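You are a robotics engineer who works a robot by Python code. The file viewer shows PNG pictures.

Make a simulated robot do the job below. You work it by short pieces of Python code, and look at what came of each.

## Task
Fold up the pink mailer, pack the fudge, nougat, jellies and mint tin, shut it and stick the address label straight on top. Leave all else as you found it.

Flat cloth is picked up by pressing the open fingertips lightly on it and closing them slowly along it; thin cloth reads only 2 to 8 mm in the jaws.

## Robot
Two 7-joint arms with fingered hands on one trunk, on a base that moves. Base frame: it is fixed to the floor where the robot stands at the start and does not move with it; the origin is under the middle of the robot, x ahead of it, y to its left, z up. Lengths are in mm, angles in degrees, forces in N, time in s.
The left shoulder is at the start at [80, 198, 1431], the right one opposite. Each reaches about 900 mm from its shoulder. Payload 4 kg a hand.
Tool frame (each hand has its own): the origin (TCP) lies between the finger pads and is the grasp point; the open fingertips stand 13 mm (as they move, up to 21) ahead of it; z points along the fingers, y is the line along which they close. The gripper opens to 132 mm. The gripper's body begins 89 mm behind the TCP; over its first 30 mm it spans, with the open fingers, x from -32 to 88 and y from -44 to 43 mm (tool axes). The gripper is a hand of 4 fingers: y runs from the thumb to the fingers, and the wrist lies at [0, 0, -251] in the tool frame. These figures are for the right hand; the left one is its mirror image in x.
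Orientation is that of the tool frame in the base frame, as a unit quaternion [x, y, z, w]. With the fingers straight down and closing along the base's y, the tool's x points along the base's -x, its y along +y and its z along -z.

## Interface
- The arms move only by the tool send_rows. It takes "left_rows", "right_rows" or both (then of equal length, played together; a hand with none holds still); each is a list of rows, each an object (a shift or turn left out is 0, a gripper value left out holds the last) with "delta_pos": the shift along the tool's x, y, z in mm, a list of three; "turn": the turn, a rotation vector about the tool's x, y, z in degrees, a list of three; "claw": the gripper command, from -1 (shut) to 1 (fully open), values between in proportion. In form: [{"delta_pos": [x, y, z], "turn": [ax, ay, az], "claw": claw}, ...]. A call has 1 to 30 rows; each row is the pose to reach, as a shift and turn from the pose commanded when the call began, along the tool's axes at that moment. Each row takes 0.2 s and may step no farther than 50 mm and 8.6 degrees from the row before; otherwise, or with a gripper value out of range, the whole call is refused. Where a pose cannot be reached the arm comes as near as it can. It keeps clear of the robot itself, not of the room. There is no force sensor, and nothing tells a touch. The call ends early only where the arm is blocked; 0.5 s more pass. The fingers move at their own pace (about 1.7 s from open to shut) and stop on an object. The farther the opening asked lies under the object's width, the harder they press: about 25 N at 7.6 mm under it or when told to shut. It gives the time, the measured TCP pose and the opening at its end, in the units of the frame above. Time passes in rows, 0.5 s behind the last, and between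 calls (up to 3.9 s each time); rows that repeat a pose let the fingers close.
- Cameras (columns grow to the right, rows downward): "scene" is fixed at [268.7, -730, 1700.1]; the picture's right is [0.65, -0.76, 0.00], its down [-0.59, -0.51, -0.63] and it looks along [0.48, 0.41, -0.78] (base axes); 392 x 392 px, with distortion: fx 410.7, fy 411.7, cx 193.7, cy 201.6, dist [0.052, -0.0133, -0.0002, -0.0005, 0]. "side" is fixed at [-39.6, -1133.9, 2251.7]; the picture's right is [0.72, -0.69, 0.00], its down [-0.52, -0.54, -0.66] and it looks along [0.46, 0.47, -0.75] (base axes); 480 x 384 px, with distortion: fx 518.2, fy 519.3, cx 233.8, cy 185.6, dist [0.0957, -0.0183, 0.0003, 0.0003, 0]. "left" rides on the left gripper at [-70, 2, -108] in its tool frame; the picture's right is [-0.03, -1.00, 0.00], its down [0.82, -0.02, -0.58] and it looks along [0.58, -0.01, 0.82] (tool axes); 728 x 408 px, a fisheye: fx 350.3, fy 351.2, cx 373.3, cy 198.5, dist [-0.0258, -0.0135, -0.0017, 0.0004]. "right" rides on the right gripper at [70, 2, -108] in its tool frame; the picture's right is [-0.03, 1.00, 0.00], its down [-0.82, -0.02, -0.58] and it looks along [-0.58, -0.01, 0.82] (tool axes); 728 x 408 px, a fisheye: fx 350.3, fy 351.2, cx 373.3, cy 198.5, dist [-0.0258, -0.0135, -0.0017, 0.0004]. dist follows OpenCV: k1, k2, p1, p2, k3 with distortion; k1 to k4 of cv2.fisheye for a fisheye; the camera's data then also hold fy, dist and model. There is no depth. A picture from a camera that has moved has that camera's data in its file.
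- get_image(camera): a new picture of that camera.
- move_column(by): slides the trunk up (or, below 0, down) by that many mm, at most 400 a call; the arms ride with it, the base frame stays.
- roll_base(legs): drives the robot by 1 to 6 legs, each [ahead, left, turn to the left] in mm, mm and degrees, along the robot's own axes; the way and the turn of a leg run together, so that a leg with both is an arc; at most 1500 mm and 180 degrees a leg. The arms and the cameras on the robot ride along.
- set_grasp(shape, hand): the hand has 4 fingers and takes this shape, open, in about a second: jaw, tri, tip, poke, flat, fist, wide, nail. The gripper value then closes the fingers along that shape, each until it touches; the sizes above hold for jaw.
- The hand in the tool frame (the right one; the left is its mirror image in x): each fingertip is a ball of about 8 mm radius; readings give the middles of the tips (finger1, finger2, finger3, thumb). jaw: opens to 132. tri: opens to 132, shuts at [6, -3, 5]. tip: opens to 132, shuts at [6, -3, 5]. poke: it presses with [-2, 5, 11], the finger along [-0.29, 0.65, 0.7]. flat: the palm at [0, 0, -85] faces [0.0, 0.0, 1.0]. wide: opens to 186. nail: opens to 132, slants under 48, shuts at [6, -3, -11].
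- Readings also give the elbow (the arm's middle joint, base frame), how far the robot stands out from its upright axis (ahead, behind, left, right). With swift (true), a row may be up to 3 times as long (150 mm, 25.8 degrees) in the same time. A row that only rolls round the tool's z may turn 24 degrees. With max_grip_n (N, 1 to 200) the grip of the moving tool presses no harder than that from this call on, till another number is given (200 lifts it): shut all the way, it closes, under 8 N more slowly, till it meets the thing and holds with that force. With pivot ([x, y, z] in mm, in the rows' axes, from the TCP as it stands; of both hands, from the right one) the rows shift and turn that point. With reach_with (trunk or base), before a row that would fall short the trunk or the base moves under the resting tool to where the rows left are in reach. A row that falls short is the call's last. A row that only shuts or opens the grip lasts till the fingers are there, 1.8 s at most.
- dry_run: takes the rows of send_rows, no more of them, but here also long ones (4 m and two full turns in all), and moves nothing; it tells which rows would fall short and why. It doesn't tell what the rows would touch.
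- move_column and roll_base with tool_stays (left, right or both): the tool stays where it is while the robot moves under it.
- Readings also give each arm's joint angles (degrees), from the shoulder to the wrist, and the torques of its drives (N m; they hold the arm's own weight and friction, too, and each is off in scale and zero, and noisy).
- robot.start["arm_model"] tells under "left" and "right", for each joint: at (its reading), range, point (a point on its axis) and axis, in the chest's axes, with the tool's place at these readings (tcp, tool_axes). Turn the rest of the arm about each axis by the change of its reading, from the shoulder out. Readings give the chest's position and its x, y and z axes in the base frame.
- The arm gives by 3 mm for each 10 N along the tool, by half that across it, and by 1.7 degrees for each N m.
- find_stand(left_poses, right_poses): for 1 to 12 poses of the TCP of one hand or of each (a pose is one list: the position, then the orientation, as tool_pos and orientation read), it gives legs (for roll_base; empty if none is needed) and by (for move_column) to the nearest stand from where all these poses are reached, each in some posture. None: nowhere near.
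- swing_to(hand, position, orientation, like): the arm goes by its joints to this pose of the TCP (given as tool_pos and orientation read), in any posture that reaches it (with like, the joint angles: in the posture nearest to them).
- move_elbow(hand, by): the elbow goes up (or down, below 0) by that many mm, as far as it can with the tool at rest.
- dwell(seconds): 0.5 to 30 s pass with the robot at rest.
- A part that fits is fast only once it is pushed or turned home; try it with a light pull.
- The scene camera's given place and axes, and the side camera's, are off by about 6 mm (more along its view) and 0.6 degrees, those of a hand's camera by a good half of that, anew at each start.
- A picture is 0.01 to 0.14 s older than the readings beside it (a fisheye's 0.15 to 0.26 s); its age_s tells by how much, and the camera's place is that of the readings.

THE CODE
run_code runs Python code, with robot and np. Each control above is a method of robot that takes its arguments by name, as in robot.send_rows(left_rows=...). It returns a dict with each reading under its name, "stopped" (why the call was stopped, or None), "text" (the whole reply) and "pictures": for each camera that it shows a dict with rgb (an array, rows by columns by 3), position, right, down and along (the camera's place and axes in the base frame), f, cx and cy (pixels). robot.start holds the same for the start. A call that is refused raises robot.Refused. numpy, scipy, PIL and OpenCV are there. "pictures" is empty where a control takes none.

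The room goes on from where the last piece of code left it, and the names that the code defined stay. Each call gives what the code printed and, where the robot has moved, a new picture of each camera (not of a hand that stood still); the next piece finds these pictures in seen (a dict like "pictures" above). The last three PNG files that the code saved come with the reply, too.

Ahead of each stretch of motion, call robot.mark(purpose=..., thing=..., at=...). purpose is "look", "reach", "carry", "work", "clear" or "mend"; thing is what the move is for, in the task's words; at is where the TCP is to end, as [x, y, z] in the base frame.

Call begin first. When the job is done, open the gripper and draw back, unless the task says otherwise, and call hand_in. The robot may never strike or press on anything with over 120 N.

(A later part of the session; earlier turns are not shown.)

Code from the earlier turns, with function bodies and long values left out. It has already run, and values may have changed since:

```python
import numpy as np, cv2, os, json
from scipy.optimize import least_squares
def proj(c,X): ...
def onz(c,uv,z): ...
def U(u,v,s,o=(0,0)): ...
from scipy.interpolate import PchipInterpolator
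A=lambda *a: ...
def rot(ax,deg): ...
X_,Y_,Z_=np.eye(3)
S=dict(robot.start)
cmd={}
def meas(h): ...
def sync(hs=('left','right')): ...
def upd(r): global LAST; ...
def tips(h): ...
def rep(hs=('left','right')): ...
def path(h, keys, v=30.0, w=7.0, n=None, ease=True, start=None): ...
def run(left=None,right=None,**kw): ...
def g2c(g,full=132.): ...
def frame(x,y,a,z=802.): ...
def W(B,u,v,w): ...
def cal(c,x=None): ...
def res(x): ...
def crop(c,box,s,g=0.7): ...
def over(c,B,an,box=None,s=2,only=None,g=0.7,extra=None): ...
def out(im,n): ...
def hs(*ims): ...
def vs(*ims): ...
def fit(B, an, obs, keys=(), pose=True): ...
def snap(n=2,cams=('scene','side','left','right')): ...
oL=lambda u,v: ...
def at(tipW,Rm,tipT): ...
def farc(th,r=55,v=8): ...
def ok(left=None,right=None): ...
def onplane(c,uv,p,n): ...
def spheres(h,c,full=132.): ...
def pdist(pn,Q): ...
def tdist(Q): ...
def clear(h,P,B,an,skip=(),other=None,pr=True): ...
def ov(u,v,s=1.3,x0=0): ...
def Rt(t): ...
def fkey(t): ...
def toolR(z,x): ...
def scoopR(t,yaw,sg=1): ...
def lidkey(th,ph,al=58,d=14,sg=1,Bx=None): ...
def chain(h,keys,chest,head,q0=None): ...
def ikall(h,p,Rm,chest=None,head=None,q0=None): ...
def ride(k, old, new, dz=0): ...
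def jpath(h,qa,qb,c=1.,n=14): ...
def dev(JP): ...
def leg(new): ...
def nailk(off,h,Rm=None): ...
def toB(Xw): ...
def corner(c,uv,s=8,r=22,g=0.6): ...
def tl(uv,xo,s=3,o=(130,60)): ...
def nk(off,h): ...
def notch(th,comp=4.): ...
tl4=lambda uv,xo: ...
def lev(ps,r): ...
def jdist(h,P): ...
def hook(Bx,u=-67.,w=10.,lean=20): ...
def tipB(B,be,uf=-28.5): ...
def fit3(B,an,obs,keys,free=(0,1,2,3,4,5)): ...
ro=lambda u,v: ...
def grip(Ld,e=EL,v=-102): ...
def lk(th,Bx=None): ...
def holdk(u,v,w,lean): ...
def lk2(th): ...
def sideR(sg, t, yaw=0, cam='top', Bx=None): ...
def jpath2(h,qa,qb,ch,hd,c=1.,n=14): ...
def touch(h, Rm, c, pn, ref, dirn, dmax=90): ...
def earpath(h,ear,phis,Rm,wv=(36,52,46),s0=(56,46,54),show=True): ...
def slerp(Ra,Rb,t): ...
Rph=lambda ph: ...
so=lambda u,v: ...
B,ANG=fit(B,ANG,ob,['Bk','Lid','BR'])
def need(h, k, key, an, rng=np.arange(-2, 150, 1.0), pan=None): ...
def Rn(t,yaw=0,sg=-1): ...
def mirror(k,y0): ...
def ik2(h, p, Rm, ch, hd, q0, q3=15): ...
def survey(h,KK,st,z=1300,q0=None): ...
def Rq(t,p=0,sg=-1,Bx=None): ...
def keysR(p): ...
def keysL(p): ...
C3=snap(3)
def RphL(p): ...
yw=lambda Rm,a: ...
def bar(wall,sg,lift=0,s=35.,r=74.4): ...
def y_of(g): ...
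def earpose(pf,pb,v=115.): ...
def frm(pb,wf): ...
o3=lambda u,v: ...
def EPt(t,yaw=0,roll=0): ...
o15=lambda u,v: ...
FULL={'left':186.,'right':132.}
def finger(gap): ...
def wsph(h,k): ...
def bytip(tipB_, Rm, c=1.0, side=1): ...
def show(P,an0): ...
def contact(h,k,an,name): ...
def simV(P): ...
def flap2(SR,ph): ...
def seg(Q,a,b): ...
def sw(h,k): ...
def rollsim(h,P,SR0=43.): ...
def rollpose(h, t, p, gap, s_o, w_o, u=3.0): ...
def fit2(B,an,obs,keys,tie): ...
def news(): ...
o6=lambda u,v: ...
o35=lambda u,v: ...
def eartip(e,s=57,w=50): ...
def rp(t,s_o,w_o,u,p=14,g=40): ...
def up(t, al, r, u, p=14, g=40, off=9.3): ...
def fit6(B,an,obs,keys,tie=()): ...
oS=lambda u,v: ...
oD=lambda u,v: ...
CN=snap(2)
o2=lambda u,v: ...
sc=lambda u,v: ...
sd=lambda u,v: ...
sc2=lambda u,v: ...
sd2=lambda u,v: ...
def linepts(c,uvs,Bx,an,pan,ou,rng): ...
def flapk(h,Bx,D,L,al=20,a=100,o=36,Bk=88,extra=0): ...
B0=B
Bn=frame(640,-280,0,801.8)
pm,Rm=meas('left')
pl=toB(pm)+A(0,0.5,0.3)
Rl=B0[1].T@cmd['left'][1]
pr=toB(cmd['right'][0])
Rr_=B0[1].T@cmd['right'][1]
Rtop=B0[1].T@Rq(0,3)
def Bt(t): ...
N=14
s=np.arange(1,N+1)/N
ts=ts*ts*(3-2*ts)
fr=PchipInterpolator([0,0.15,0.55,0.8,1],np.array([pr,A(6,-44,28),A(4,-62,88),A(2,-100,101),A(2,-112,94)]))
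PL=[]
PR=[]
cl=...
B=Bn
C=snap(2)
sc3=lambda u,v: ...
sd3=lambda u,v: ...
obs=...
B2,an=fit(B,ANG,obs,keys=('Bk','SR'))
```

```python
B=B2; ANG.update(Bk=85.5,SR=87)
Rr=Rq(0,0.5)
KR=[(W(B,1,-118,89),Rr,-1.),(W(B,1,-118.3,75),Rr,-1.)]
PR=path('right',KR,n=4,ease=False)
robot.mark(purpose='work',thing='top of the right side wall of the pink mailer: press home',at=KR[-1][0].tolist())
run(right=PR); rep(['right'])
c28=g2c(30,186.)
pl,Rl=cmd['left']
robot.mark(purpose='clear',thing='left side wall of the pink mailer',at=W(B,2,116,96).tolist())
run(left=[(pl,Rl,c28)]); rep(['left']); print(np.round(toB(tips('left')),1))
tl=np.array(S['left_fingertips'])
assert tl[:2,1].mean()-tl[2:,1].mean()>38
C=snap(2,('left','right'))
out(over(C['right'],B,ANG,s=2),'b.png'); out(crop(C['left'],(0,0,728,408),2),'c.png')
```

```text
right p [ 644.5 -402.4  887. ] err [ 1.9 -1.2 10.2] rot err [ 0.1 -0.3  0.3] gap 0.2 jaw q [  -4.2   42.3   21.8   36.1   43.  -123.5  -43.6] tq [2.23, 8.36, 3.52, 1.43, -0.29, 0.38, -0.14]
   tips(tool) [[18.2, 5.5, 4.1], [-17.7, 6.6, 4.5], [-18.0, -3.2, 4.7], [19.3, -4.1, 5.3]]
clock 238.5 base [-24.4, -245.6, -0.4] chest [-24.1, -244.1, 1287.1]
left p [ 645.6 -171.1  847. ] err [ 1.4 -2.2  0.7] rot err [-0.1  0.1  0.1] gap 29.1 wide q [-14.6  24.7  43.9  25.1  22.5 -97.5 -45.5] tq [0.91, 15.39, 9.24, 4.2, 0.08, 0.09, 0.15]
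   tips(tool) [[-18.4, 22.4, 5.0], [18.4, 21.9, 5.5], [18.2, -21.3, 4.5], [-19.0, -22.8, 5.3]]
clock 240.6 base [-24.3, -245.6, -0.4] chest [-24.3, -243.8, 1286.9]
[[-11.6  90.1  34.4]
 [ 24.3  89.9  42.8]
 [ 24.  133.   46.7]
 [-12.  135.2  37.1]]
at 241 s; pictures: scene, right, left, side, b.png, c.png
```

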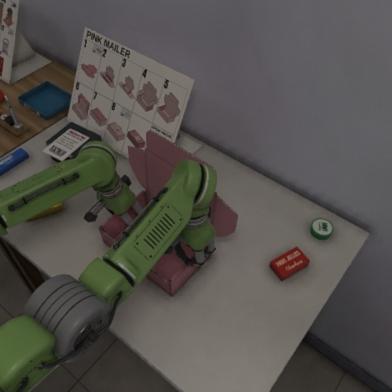

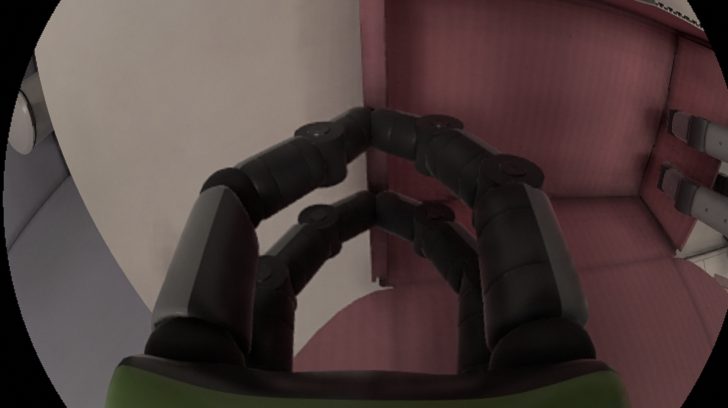

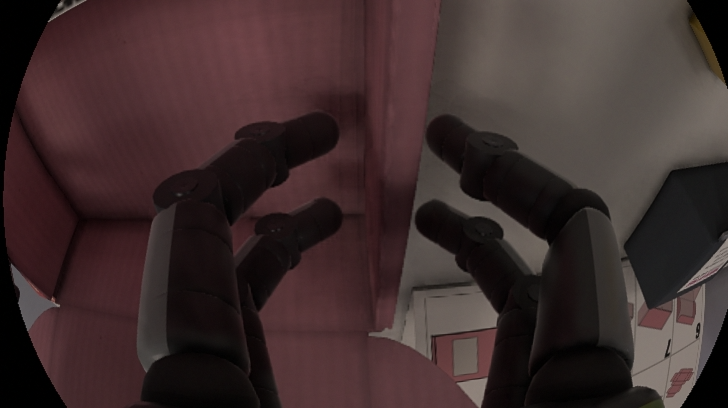

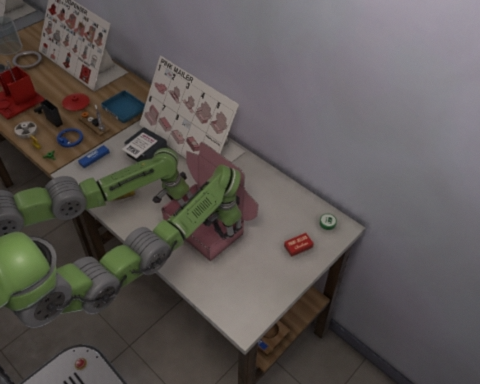

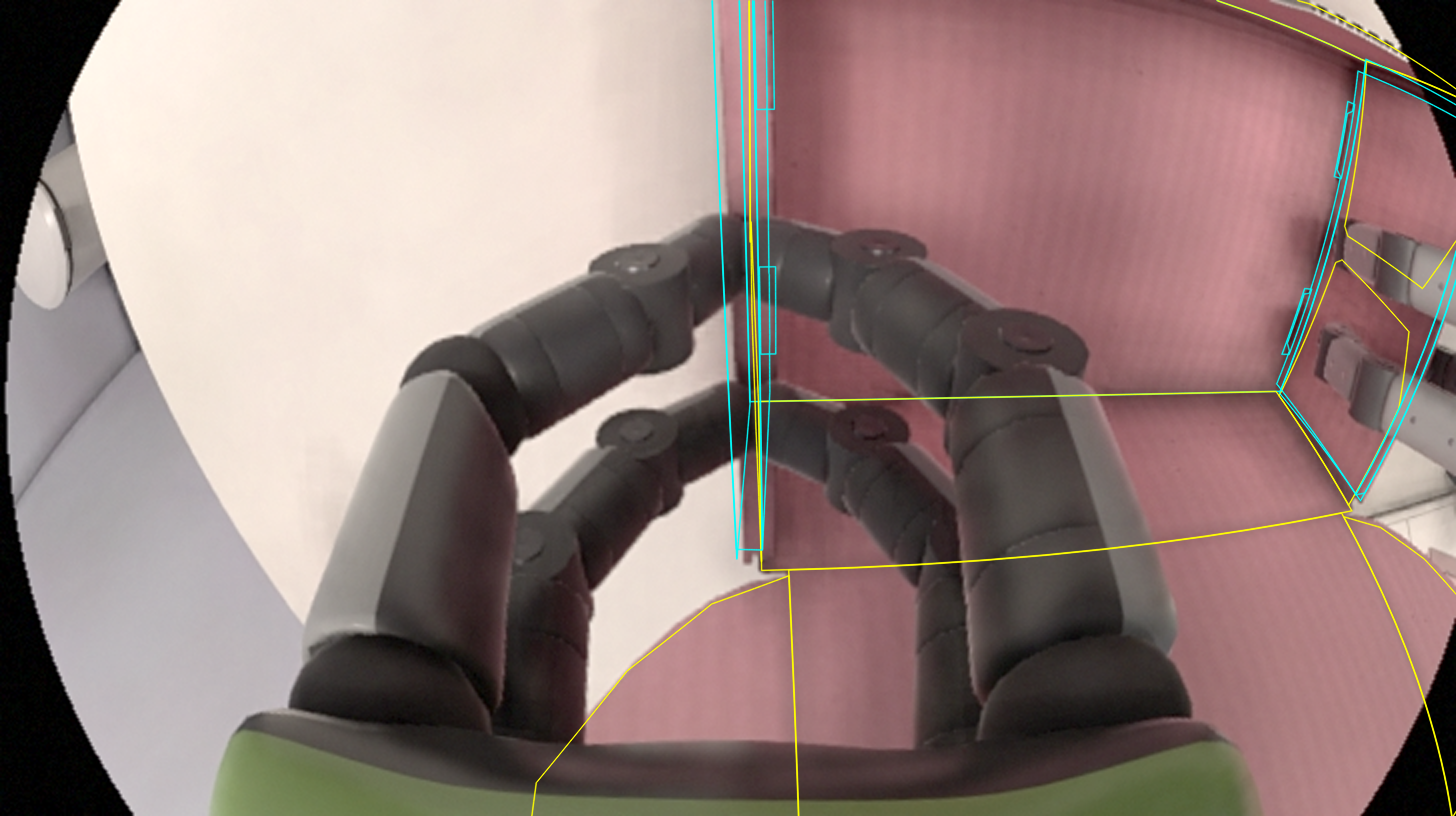

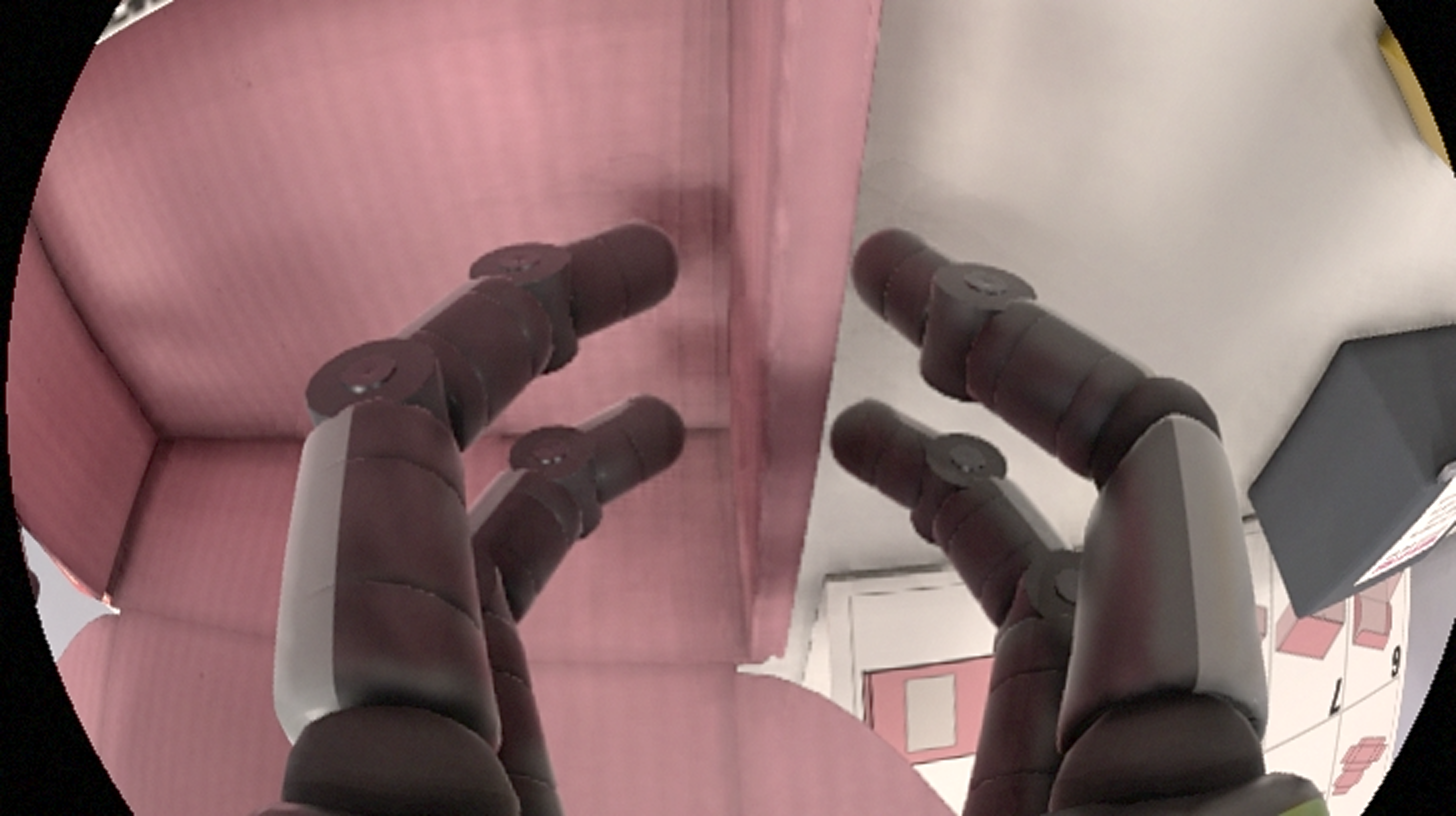

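```python
ed=[toB(onz(cal(C['left']),o2(*uv),801.8+71)) for uv in [(882,0),(845,280),(808,520),(785,0),(775,250),(762,520)]]
print(np.round(ed,1)); vc=np.mean([e[1] for e in ed]); print(vc)
Rl=Rq(0,0.5,1)
KL=[(W(B,2,113.5,80),Rq(-1,6,1),c28),(W(B,0,vc,93),Rl,c28)]
PL=path('left',KL,n=4,ease=False); PL+=[(PL[-1][0],Rl,-1.)]
clear('left',PL,B,ANG); print(ok(left=PL))
robot.mark(purpose='reach',thing='top of the left side wall of the pink mailer',at=KL[-1][0].tolist())
run(left=PL,max_grip_n=20); rep(['left']); print(np.round(toB(tips('left')),1))
C=snap(2,('left',)); out(over(C['left'],B,ANG,s=2,extra=tips('left')),'c.png')
```

```text
[[-70.2 119.   71. ]
 [-39.4 118.8  71. ]
 [  8.5 118.8  71. ]
 [-69.8 110.8  71. ]
 [-43.4 111.   71. ]
 [  7.8 111.5  71. ]]
114.99272622218729
left SL:8 SL:8 SL:10 IL:15 TL:7
every row is in reach
left p [ 641.3 -166.7  895.1] err [0.9 1.2 0.3] rot err [-0.1 -0.3  0.2] gap 0.3 wide q [ -11.6   43.3   36.2   13.2   36.5 -112.2  -41.1] tq [1.16, 17.44, 8.64, 4.15, 0.21, -0.1, 0.11]
   tips(tool) [[-18.0, 5.9, 5.6], [18.7, 5.9, 5.0], [17.3, -4.7, 4.5], [-18.6, -3.6, 3.9]]
clock 243.5 base [-24.3, -245.6, -0.4] chest [-23.4, -243.3, 1285.8]
[[-17.  110.2  87.5]
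 [ 19.7 110.3  88.6]
 [ 18.2 120.9  89. ]
 [-17.7 119.7  89.1]]
at 243 s; pictures: scene, left, side, c.png
```

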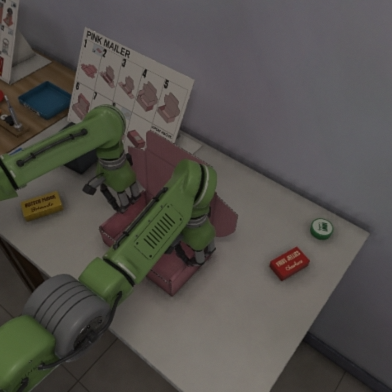

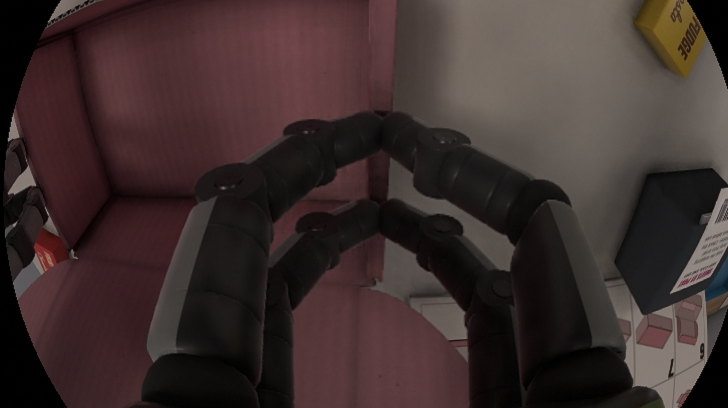

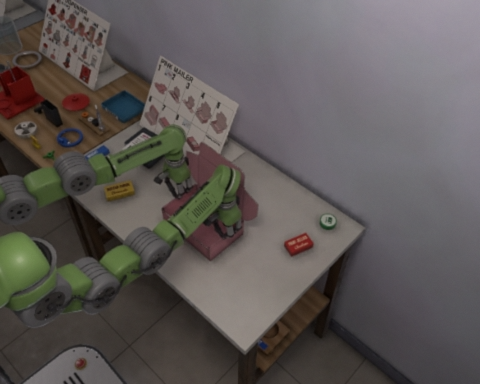

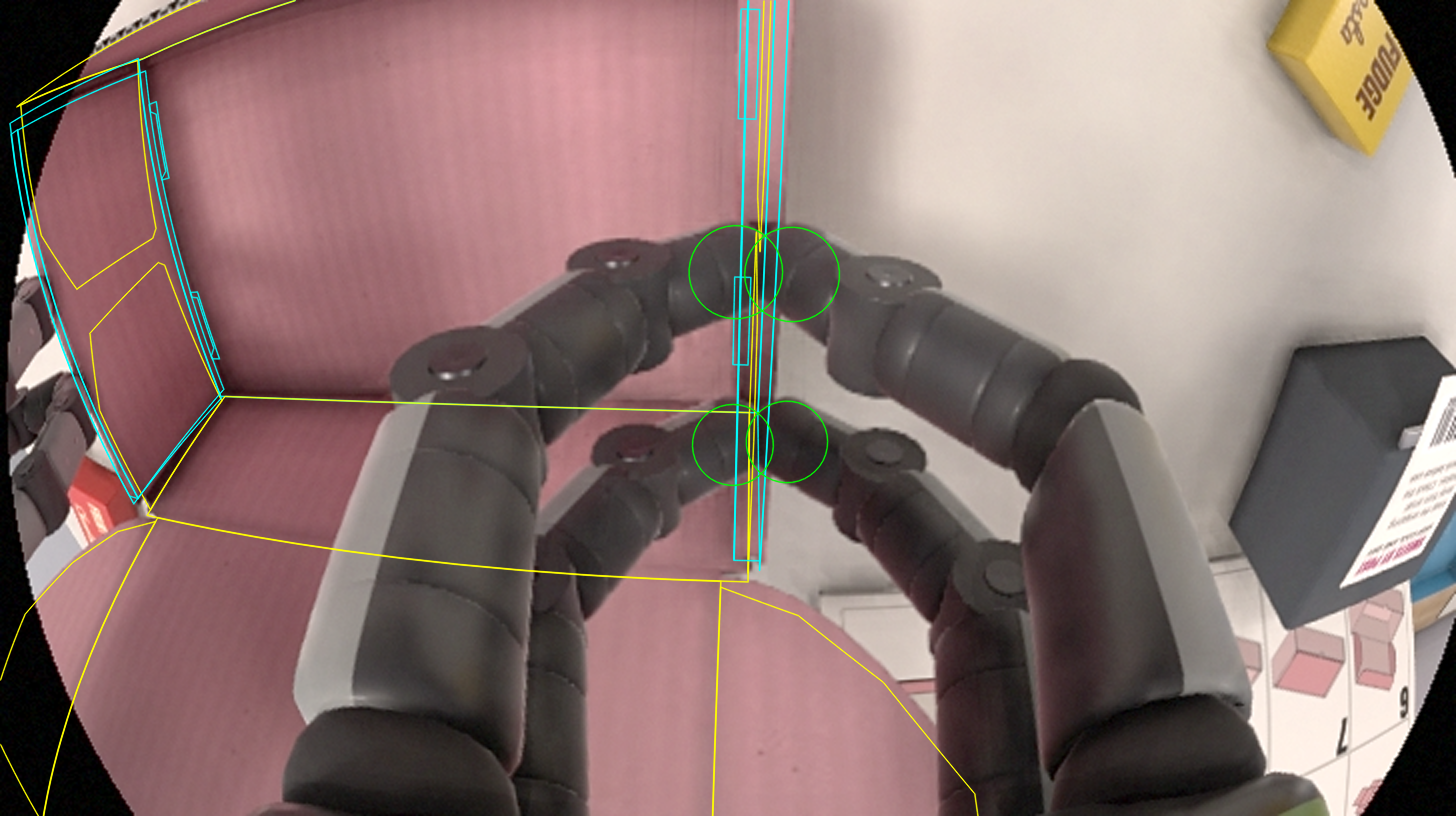

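```python
CP1=dict(C); CP1.update(snap(3,('scene','side')))
k=(W(B,0,114.2,75),Rl,-1.)
robot.mark(purpose='work',thing='top of the left side wall of the pink mailer: press home',at=k[0].tolist())
run(left=path('left',[k],n=3,ease=False)); rep(['left'])
CP2=snap(3)
out(hs(crop(CN['scene'],(0,130,110,240),8),crop(CN['side'],(60,120,180,210),8)),'a.png')
out(hs(crop(CN['scene'],(255,205,345,295),8),crop(CN['side'],(275,200,350,270),10)),'b.png')
out(hs(crop(C3['left'],(0,0,728,408),1.3),crop(C3['right'],(0,0,728,408),1.3)),'c.png')
```

```text
left p [ 642.9 -169.6  886.7] err [ 2.5 -0.9  9.9] rot err [-0.1 -0.3  0.3] gap 0.3 wide q [ -11.6   44.9   30.7   17.    36.5 -112.1  -41. ] tq [1.4, 9.53, 3.44, 0.69, 0.33, 0.41, 0.05]
   tips(tool) [[-18.0, 5.9, 5.6], [18.2, 6.0, 5.6], [17.3, -4.7, 4.5], [-18.9, -4.7, 5.0]]
clock 244.6 base [-24.3, -245.6, -0.4] chest [-27.4, -244.8, 1285.9]
at 245 s; pictures: scene, left, side, a.png, b.png, c.png
```

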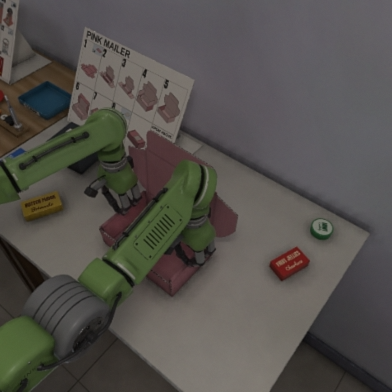

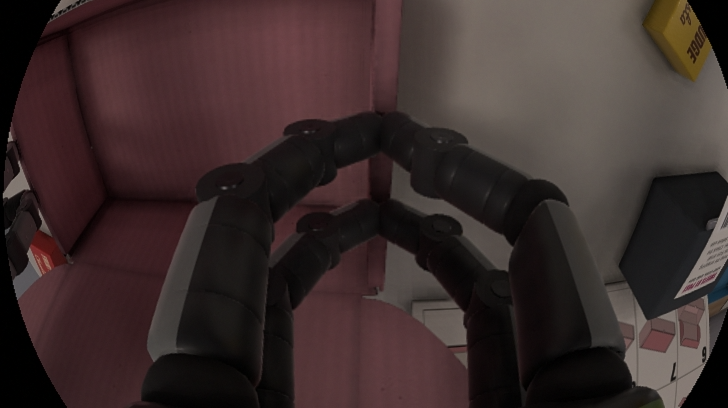

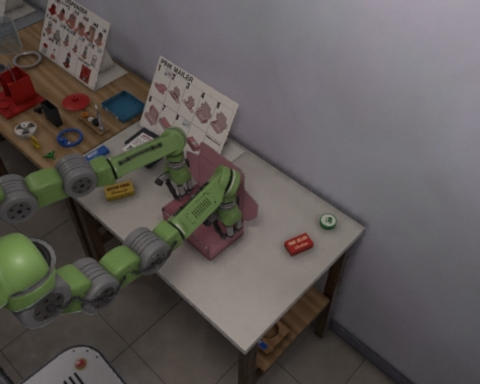

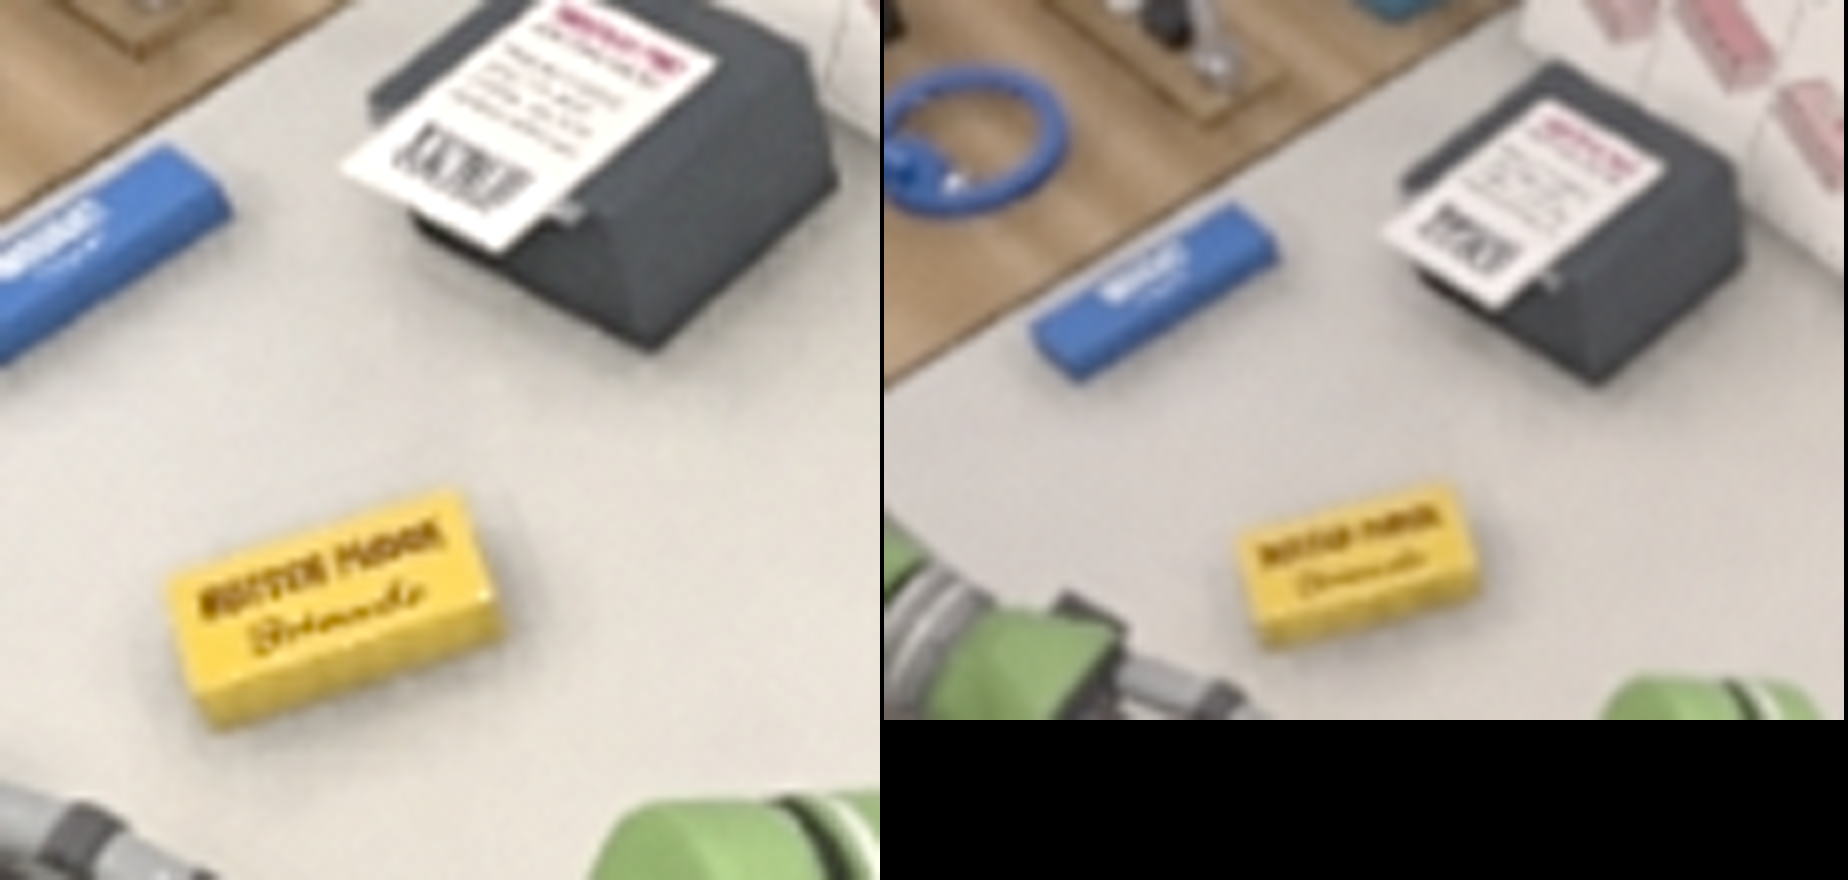

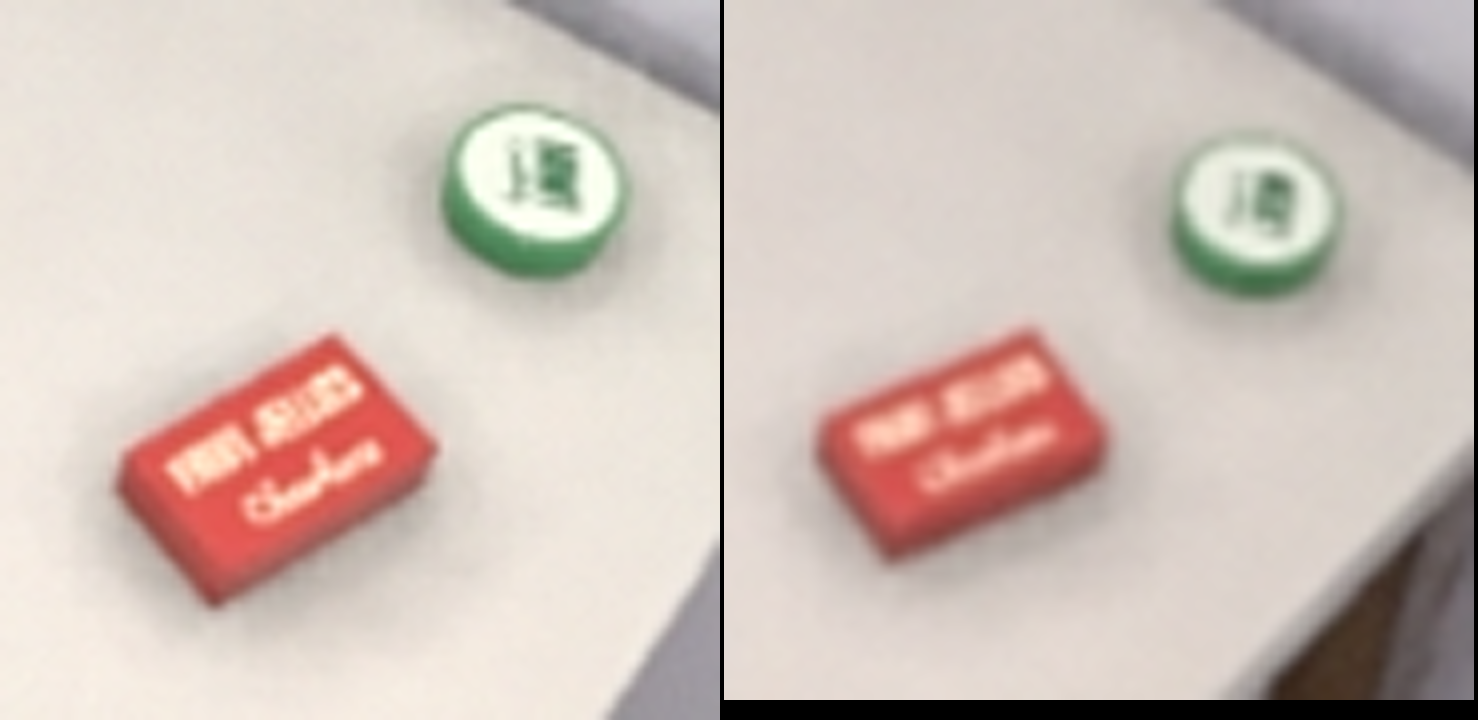

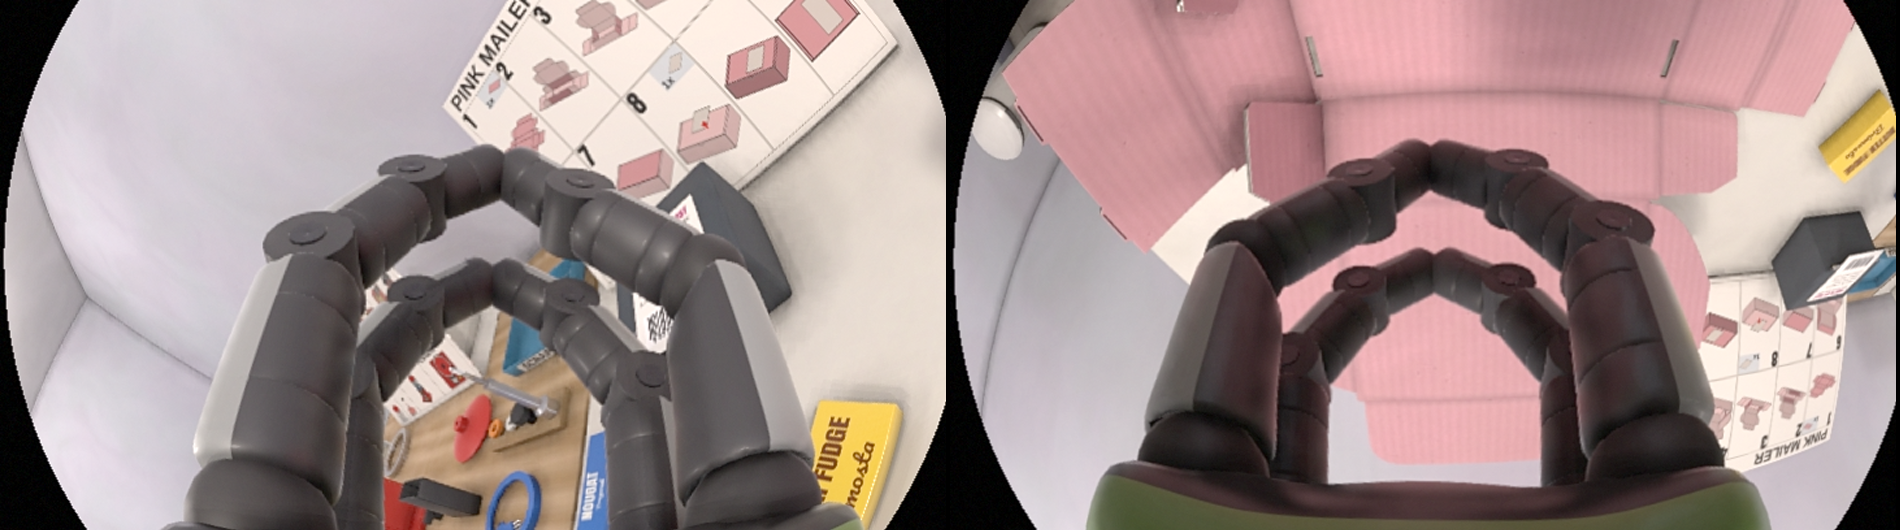

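```python
ZT=799.3
def cub(x,s): return A(x[0],x[1],ZT)+rot(Z_,x[2])@A(s[0]*x[3]/2,s[1]*x[4]/2,s[2]*x[5])
def fitc(x0,obs,w=0.02):
    x0=np.array(x0,float)
    s=least_squares(lambda x:np.r_[np.concatenate([proj(cal(c),cub(x,q))-uv for c,uv,q in obs]),(x-x0)*w],x0,loss='soft_l1')
    print(np.round(s.x,1),np.round(np.linalg.norm(s.fun[:2*len(obs)].reshape(-1,2),axis=1),1)); return s.x
def drawc(im,c,x,s,o=(0,0),col=(0,255,0)):
    E=[((a,b,z),(a2,b2,z)) for z in(0,1) for (a,b),(a2,b2) in(((-1,-1),(1,-1)),((1,-1),(1,1)),((1,1),(-1,1)),((-1,1),(-1,-1)))]+[((a,b,0),(a,b,1)) for a in(-1,1) for b in(-1,1)]
    for p,q in E:
        uv=(proj(cal(c),np.linspace(cub(x,p),cub(x,q),8))-A(*o)+.5)*s-.5
        if np.abs(uv).max()<8000: cv2.polylines(im,[np.round(uv*16).astype(np.int32)],False,col,1,cv2.LINE_AA,4)
    return im
S_,D_=CN['scene'],CN['side']
a1=lambda u,v:U(u,v,8,(0,130)); a2=lambda u,v:U(u-884,v,8,(60,120))
FU=fitc([560,50,-35,95,50,28],[(S_,a1(168,575),(-1,1,1)),(S_,a1(455,488),(1,1,1)),(S_,a1(490,592),(1,-1,1)),(S_,a1(200,690),(-1,-1,1)),(S_,a1(222,730),(-1,-1,0)),(S_,a1(503,635),(1,-1,0)),
  (D_,a2(1236,532),(-1,1,1)),(D_,a2(1452,483),(1,1,1)),(D_,a2(1478,562),(1,-1,1)),(D_,a2(1262,617),(-1,-1,1)),(D_,a2(1272,648),(-1,-1,0)),(D_,a2(1482,592),(1,-1,0)),
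  (CP1['left'],o2(1307,62),(1,-1,1)),(CP1['left'],o2(1267,45),(1,-1,0)),(CP1['left'],o2(1372,157),(1,1,1))])
NO=fitc([570,270,0,115,35,20],[(D_,a2(1033,322),(-1,1,1)),(D_,a2(1238,202),(1,1,1)),(D_,a2(1275,237),(1,-1,1)),(D_,a2(1072,360),(-1,-1,1)),(D_,a2(1078,384),(-1,-1,0)),(D_,a2(1281,258),(1,-1,0)),(S_,a1(168,143),(1,1,1)),(S_,a1(222,185),(1,-1,1)),(S_,a1(235,212),(1,-1,0))])
b1=lambda u,v:U(u,v,8,(255,205)); b2=lambda u,v:U(u-724,v,10,(275,200))
JE=fitc([817,-568,-19,82,50,27],[(S_,b1(125,460),(-1,1,1)),(S_,b1(335,330),(1,1,1)),(S_,b1(440,447),(1,-1,1)),(S_,b1(225,585),(-1,-1,1)),(S_,b1(213,608),(-1,-1,0)),(S_,b1(115,487),(-1,1,0)),
  (D_,b2(820,418),(-1,1,1)),(D_,b2(1030,323),(1,1,1)),(D_,b2(1108,425),(1,-1,1)),(D_,b2(893,532),(-1,-1,1)),(D_,b2(890,565),(-1,-1,0)),(D_,b2(1100,470),(1,-1,0))])
for H in(18,22,26):
    print(H,onz(cal(S_),b1(540,177),ZT+H),onz(cal(D_),b2(1258,203),ZT+H))
print(onz(cal(S_),b1(535,280),ZT),onz(cal(D_),b2(1255,298),ZT),np.linalg.norm(onz(cal(S_),b1(448,177),ZT+22)-onz(cal(S_),b1(632,185),ZT+22)))
im=crop(CP1['left'],(528,0,728,200),4); drawc(im,CP1['left'],FU,4,(528,0))
im2=crop(C3['left'],(400,250,728,408),4); drawc(im2,C3['left'],FU,4,(400,250)); drawc(im2,C3['left'],NO,4,(400,250))
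out(hs(im,im2),'a.png')
```

```text
[530.5  47.4 -26.4  96.3  52.1  23.3] [1.  1.1 1.3 0.3 0.5 1.3 0.8 0.4 0.8 0.3 0.5 1.1 1.1 0.8 0.8]
[568.  263.9   1.1 117.7  32.9  15.9] [0.3 0.5 0.4 0.2 0.3 0.1 0.5 0.1 0.4]
[ 817.8 -567.2  -17.1   84.8   48.5   21. ] [0.6 0.3 0.5 1.3 0.2 0.4 0.6 0.7 1.  0.1 0.3 0.4]
18 [ 962.9 -576.1  817.3] [ 964.5 -575.   817.3]
22 [ 959.7 -576.8  821.3] [ 961.7 -576.5  821.3]
26 [ 956.6 -577.5  825.3] [ 958.9 -578.   825.3]
[ 939.3 -592.3  799.3] [ 943.8 -593.2  799.3] 59.11549022427571
at 245 s; pictures: none, as the robot has not moved
```

```python
MI=A(963,-576,0,58,58,19)
def RV(h,yaw,p=0,t=0): return Rq(t,p,1 if h=='left' else -1,frame(0,0,yaw))
def grasp(h,x,hc,p=0): 
    Rm=RV(h,x[2],p); return (A(x[0],x[1],ZT+hc)-5*Rm[:,2],Rm)
gF=grasp('left',FU,13.5,4); gN=grasp('left',NO,10.5,0); gJ=grasp('right',JE,12.5,4)
RM=RV('right',-6,36); gM=(at(A(MI[0],MI[1],ZT+10.5),RM,(18,0,5)),RM)
def place(h,u,v,w,p): Rm=RV(h,0.3,p); return (W(B,u,v,w)-5*Rm[:,2],Rm)
pF=place('left',8,40,13.5,4); pN=place('left',6,40,34,0); pJ=place('right',10,-42,12.5,4); RM2=RV('right',0,36); pM=(at(W(B,10,-42,32),RM2,(18,0,5)),RM2)
upk=lambda k,d:(k[0]+A(0,0,d),k[1])
for st,z in(((170,-285,0),1286),((170,-285,0),1220)):
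    print(st,z)
    survey('left',[('gF',)+gF,('gF up',)+upk(gF,110),('pF up',)+upk(pF,110),('pF',)+pF,('gN up',)+upk(gN,110),('gN',)+gN],st,z,np.array([-10,-10,30,80,60,-135,-40.]))
    survey('right',[('gJ up',)+upk(gJ,90),('gJ',)+gJ,('pJ up',)+upk(pJ,110),('pJ',)+pJ,('gM up',)+upk(gM,60),('gM',)+gM,('pM',)+pM],st,z,np.array([-10,-10,30,80,60,-135,-40.]))
FULL['left']=186.
for h,k,g in(('left',pF,58),('left',pN,40),('right',pJ,55),('right',pM,64)):
    clear(h,[(k[0]+A(0,0,d),k[1],g2c(g,FULL[h])) for d in(0,20,40,60,90)],B,ANG,skip=('base',))
out(hs(im,im2),'d.png')
```

```text
(170, -285, 0) 1286
   l gF [  28  -11   15  114   71 -156  -76] 
   l gF up [  28  -43   83   80   76 -162  -70] 
   l pF up [ -22   -8   63   66   71 -162    4] 
   l pF [ -22    8   15   91   55 -143  -12] 
   l gN up [  48    8   52   58   72 -162  -64] 
   l gN [  48   18   15   75   53 -139  -84] 
   r gJ up [   8   38   15   57   50 -136  -30] 
   r gJ [   8   36   15   45   36 -112  -45] 
   r pJ up [ -22   -7   62   67   71 -162    3] 
   r pJ [ -22    8   15   91   54 -142  -13] 
   r gM up [  8  44  15  34  20 -67 -74] 
   r gM [  8  54  11   8  13 -43 -82] 
   r pM [ -30  -11   15  110   13 -100  -32] 
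(170, -285, 0) 1220
   l gF [  28  -33   61   92   76 -162  -70] 
   l gF up [  28  -50   93   81   76 -162  -70] ERR 31
   l pF up [ -22  -13   90   44   71 -162    4] 
   l pF [ -22    0   38   83   71 -162    4] 
   l gN up [  48    6   77   35   72 -162  -64] 
   l gN [  48   17   24   77   72 -162  -64] 
   r gJ up [   8   43   15   62   66 -155  -15] 
   r gJ [   8   37   15   55   46 -130  -35] 
   r pJ up [ -22  -12   89   45   71 -162    3] 
   r pJ [ -22    2   36   83   71 -162    3] 
   r gM up [  8  45  15  45  24 -81 -69] 
   r gM [  8  44  15  35  20 -68 -74] 
   r pM [ -30   -6   15  118   22 -117  -27] 
left IL:2 IL:6 IL:15 IL:23 Tk:35
left IL:13 IL:23 Lid:25 Tk:27 Tk:29
right IR:4 IR:8 IR:17 IR:25 Tk:33
right IR:3 IR:12 IR:21 IR:28 Lid:40
at 245 s; pictures: none, as the robot has not moved
```

```python
NEW=(180,-290,0.); OLD=S['robot x, y, heading']
cF=g2c(70,186.); cJ=g2c(66)
preF=(gF[0]+A(-8,4,52),RV('left',FU[2],14),cF)
preJ=(gJ[0]+A(-18,4,85),RV('right',JE[2],12)); rj=ride(preJ,OLD,NEW)
pl,Rl=cmd['left']; pr,Rr=cmd['right']
KL=[(pl+A(0,0,26),Rl,-1.),(pl+A(-25,55,38),slerp(Rl,preF[1],0.25),-1.),preF]
KR=[(pr+A(0,0,26),Rr,-1.),(pr+A(-10,-35,36),slerp(Rr,rj[1],0.25),-1.),(rj[0],rj[1],cJ)]
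PL=path('left',KL,n=11); PR=path('right',KR,n=11)
PL=[(a,b,-1. if i<3 else cF) for i,(a,b,c) in enumerate(PL)]; PR=[(a,b,-1. if i<5 else cJ) for i,(a,b,c) in enumerate(PR)]
clear('left',PL,B,ANG); clear('right',PR,B,ANG); print(ok(left=PL,right=PR))
ridep=[(rj[0]+(preJ[0]-rj[0])*t,preJ[1],cJ) for t in np.linspace(0,1,8)]; clear('right',ridep,B,ANG); print(leg(NEW))
robot.mark(purpose='reach',thing='fudge',at=preF[0].tolist())
run(left=PL,right=PR); rep()
```

```text
left TL:-1 TL:16 TL:27 TL:29 SL:44 SL:64 SL:87 table:80 table:68 table:58 table:54
right TR:-3 TR:11 TR:20 TR:30 SR:41 TR:29 SR:38 SR:49 SR:58 SR:64 SR:66
every row is in reach
right SR:66 SR:72 DR:51 DR:33 DR:31 DR:26 DR:41 DR:64
[204.5, -43.7, 0.4]
left p [522.6  52.1 868.7] err [ 0.4  0.5 -1.1] rot err [-0.1 -0.  -0. ] gap 69.2 wide q [  17.3   -9.4   62.8   56.    52.3 -122.7  -88.7] tq [1.34, 9.85, 8.36, 3.91, 0.4, 0.12, 0.14]
   tips(tool) [[-18.6, 41.8, 4.7], [18.1, 42.3, 5.6], [18.3, -42.6, 3.9], [-19.1, -41.5, 6.1]]
right p [ 593.6 -522.8  899.9] err [ 0.4  0.2 -1.9] rot err [ 0.   0.1 -0. ] gap 65.4 jaw q [   7.4   13.7   41.7   58.9   43.9 -128.5  -34.7] tq [0.63, 14.19, 11.77, 7.22, 0.13, 0.12, -0.08]
   tips(tool) [[18.2, 41.6, 4.6], [-17.4, 41.3, 5.6], [-17.6, -40.8, 5.5], [19.6, -41.0, 5.2]]
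clock 247.9 base [-24.4, -245.6, -0.4] chest [-21.8, -243.9, 1284.4]
at 248 s; pictures: scene, right, left, side
```

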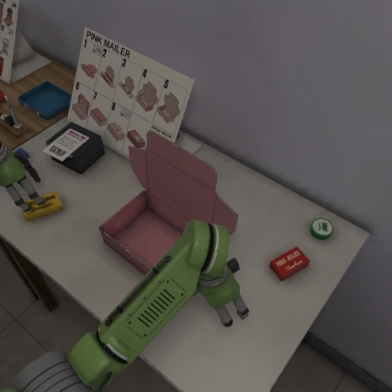

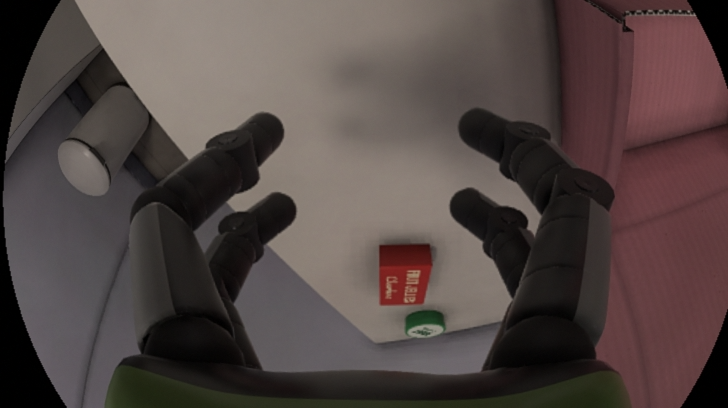

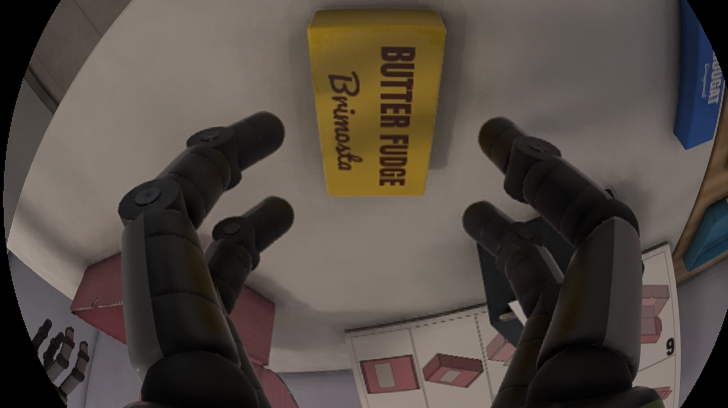

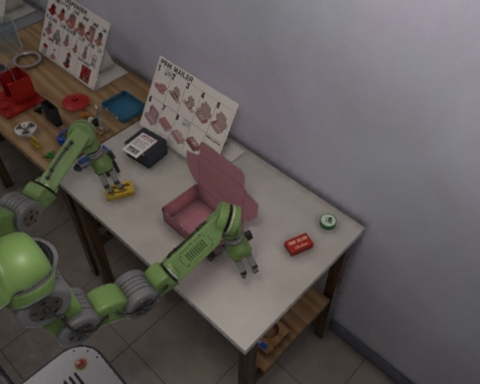

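```python
CP3=snap(2)
robot.mark(purpose='reach',thing='fudge and the far sweets: step up to the table',at=preF[0].tolist())
upd(robot.roll_base(legs=[leg(NEW)],tool_stays='left')); sync(); rep(); news()
CP4=snap(2)
im=crop(CP4['left'],(0,0,728,408),2); drawc(im,CP4['left'],FU,2); drawc(im,CP4['left'],NO,2); out(im,'a.png')
im=crop(CP4['right'],(0,0,728,408),2); drawc(im,CP4['right'],JE,2); drawc(im,CP4['right'],MI,2); out(im,'b.png')
im=over(CP3['right'],B,ANG,s=2); drawc(im,CP3['right'],JE,2); drawc(im,CP3['right'],MI,2); out(im,'c.png')
```

```text
left p [523.7  49.8 871.2] err [0. 0. 0.] rot err [0. 0. 0.] gap 69.3 wide q [  29.6  -39.1   72.9   78.1   59.1 -130.1  -95. ] tq [0.84, 4.83, 7.4, 4.14, 0.39, 0.13, 0.12]
   tips(tool) [[-18.6, 41.8, 4.7], [18.1, 42.3, 5.6], [18.3, -42.6, 3.9], [-19.1, -41.5, 6.1]]
right p [ 732.9 -550.9  901.9] err [0. 0. 0.] rot err [0. 0. 0.] gap 65.4 jaw q [   7.5   13.7   41.6   58.9   43.9 -128.4  -34.8] tq [0.6, 14.65, 11.58, 6.72, 0.05, 0.25, -0.14]
   tips(tool) [[18.2, 41.6, 4.6], [-17.4, 41.3, 5.6], [-17.6, -40.8, 5.5], [19.6, -41.0, 5.2]]
clock 251.6 base [115.5, -274.4, 0.1] chest [115.8, -275.8, 1283.7]
['cut short: leg 1']
at 252 s; pictures: scene, right, side, a.png, b.png, c.png
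```

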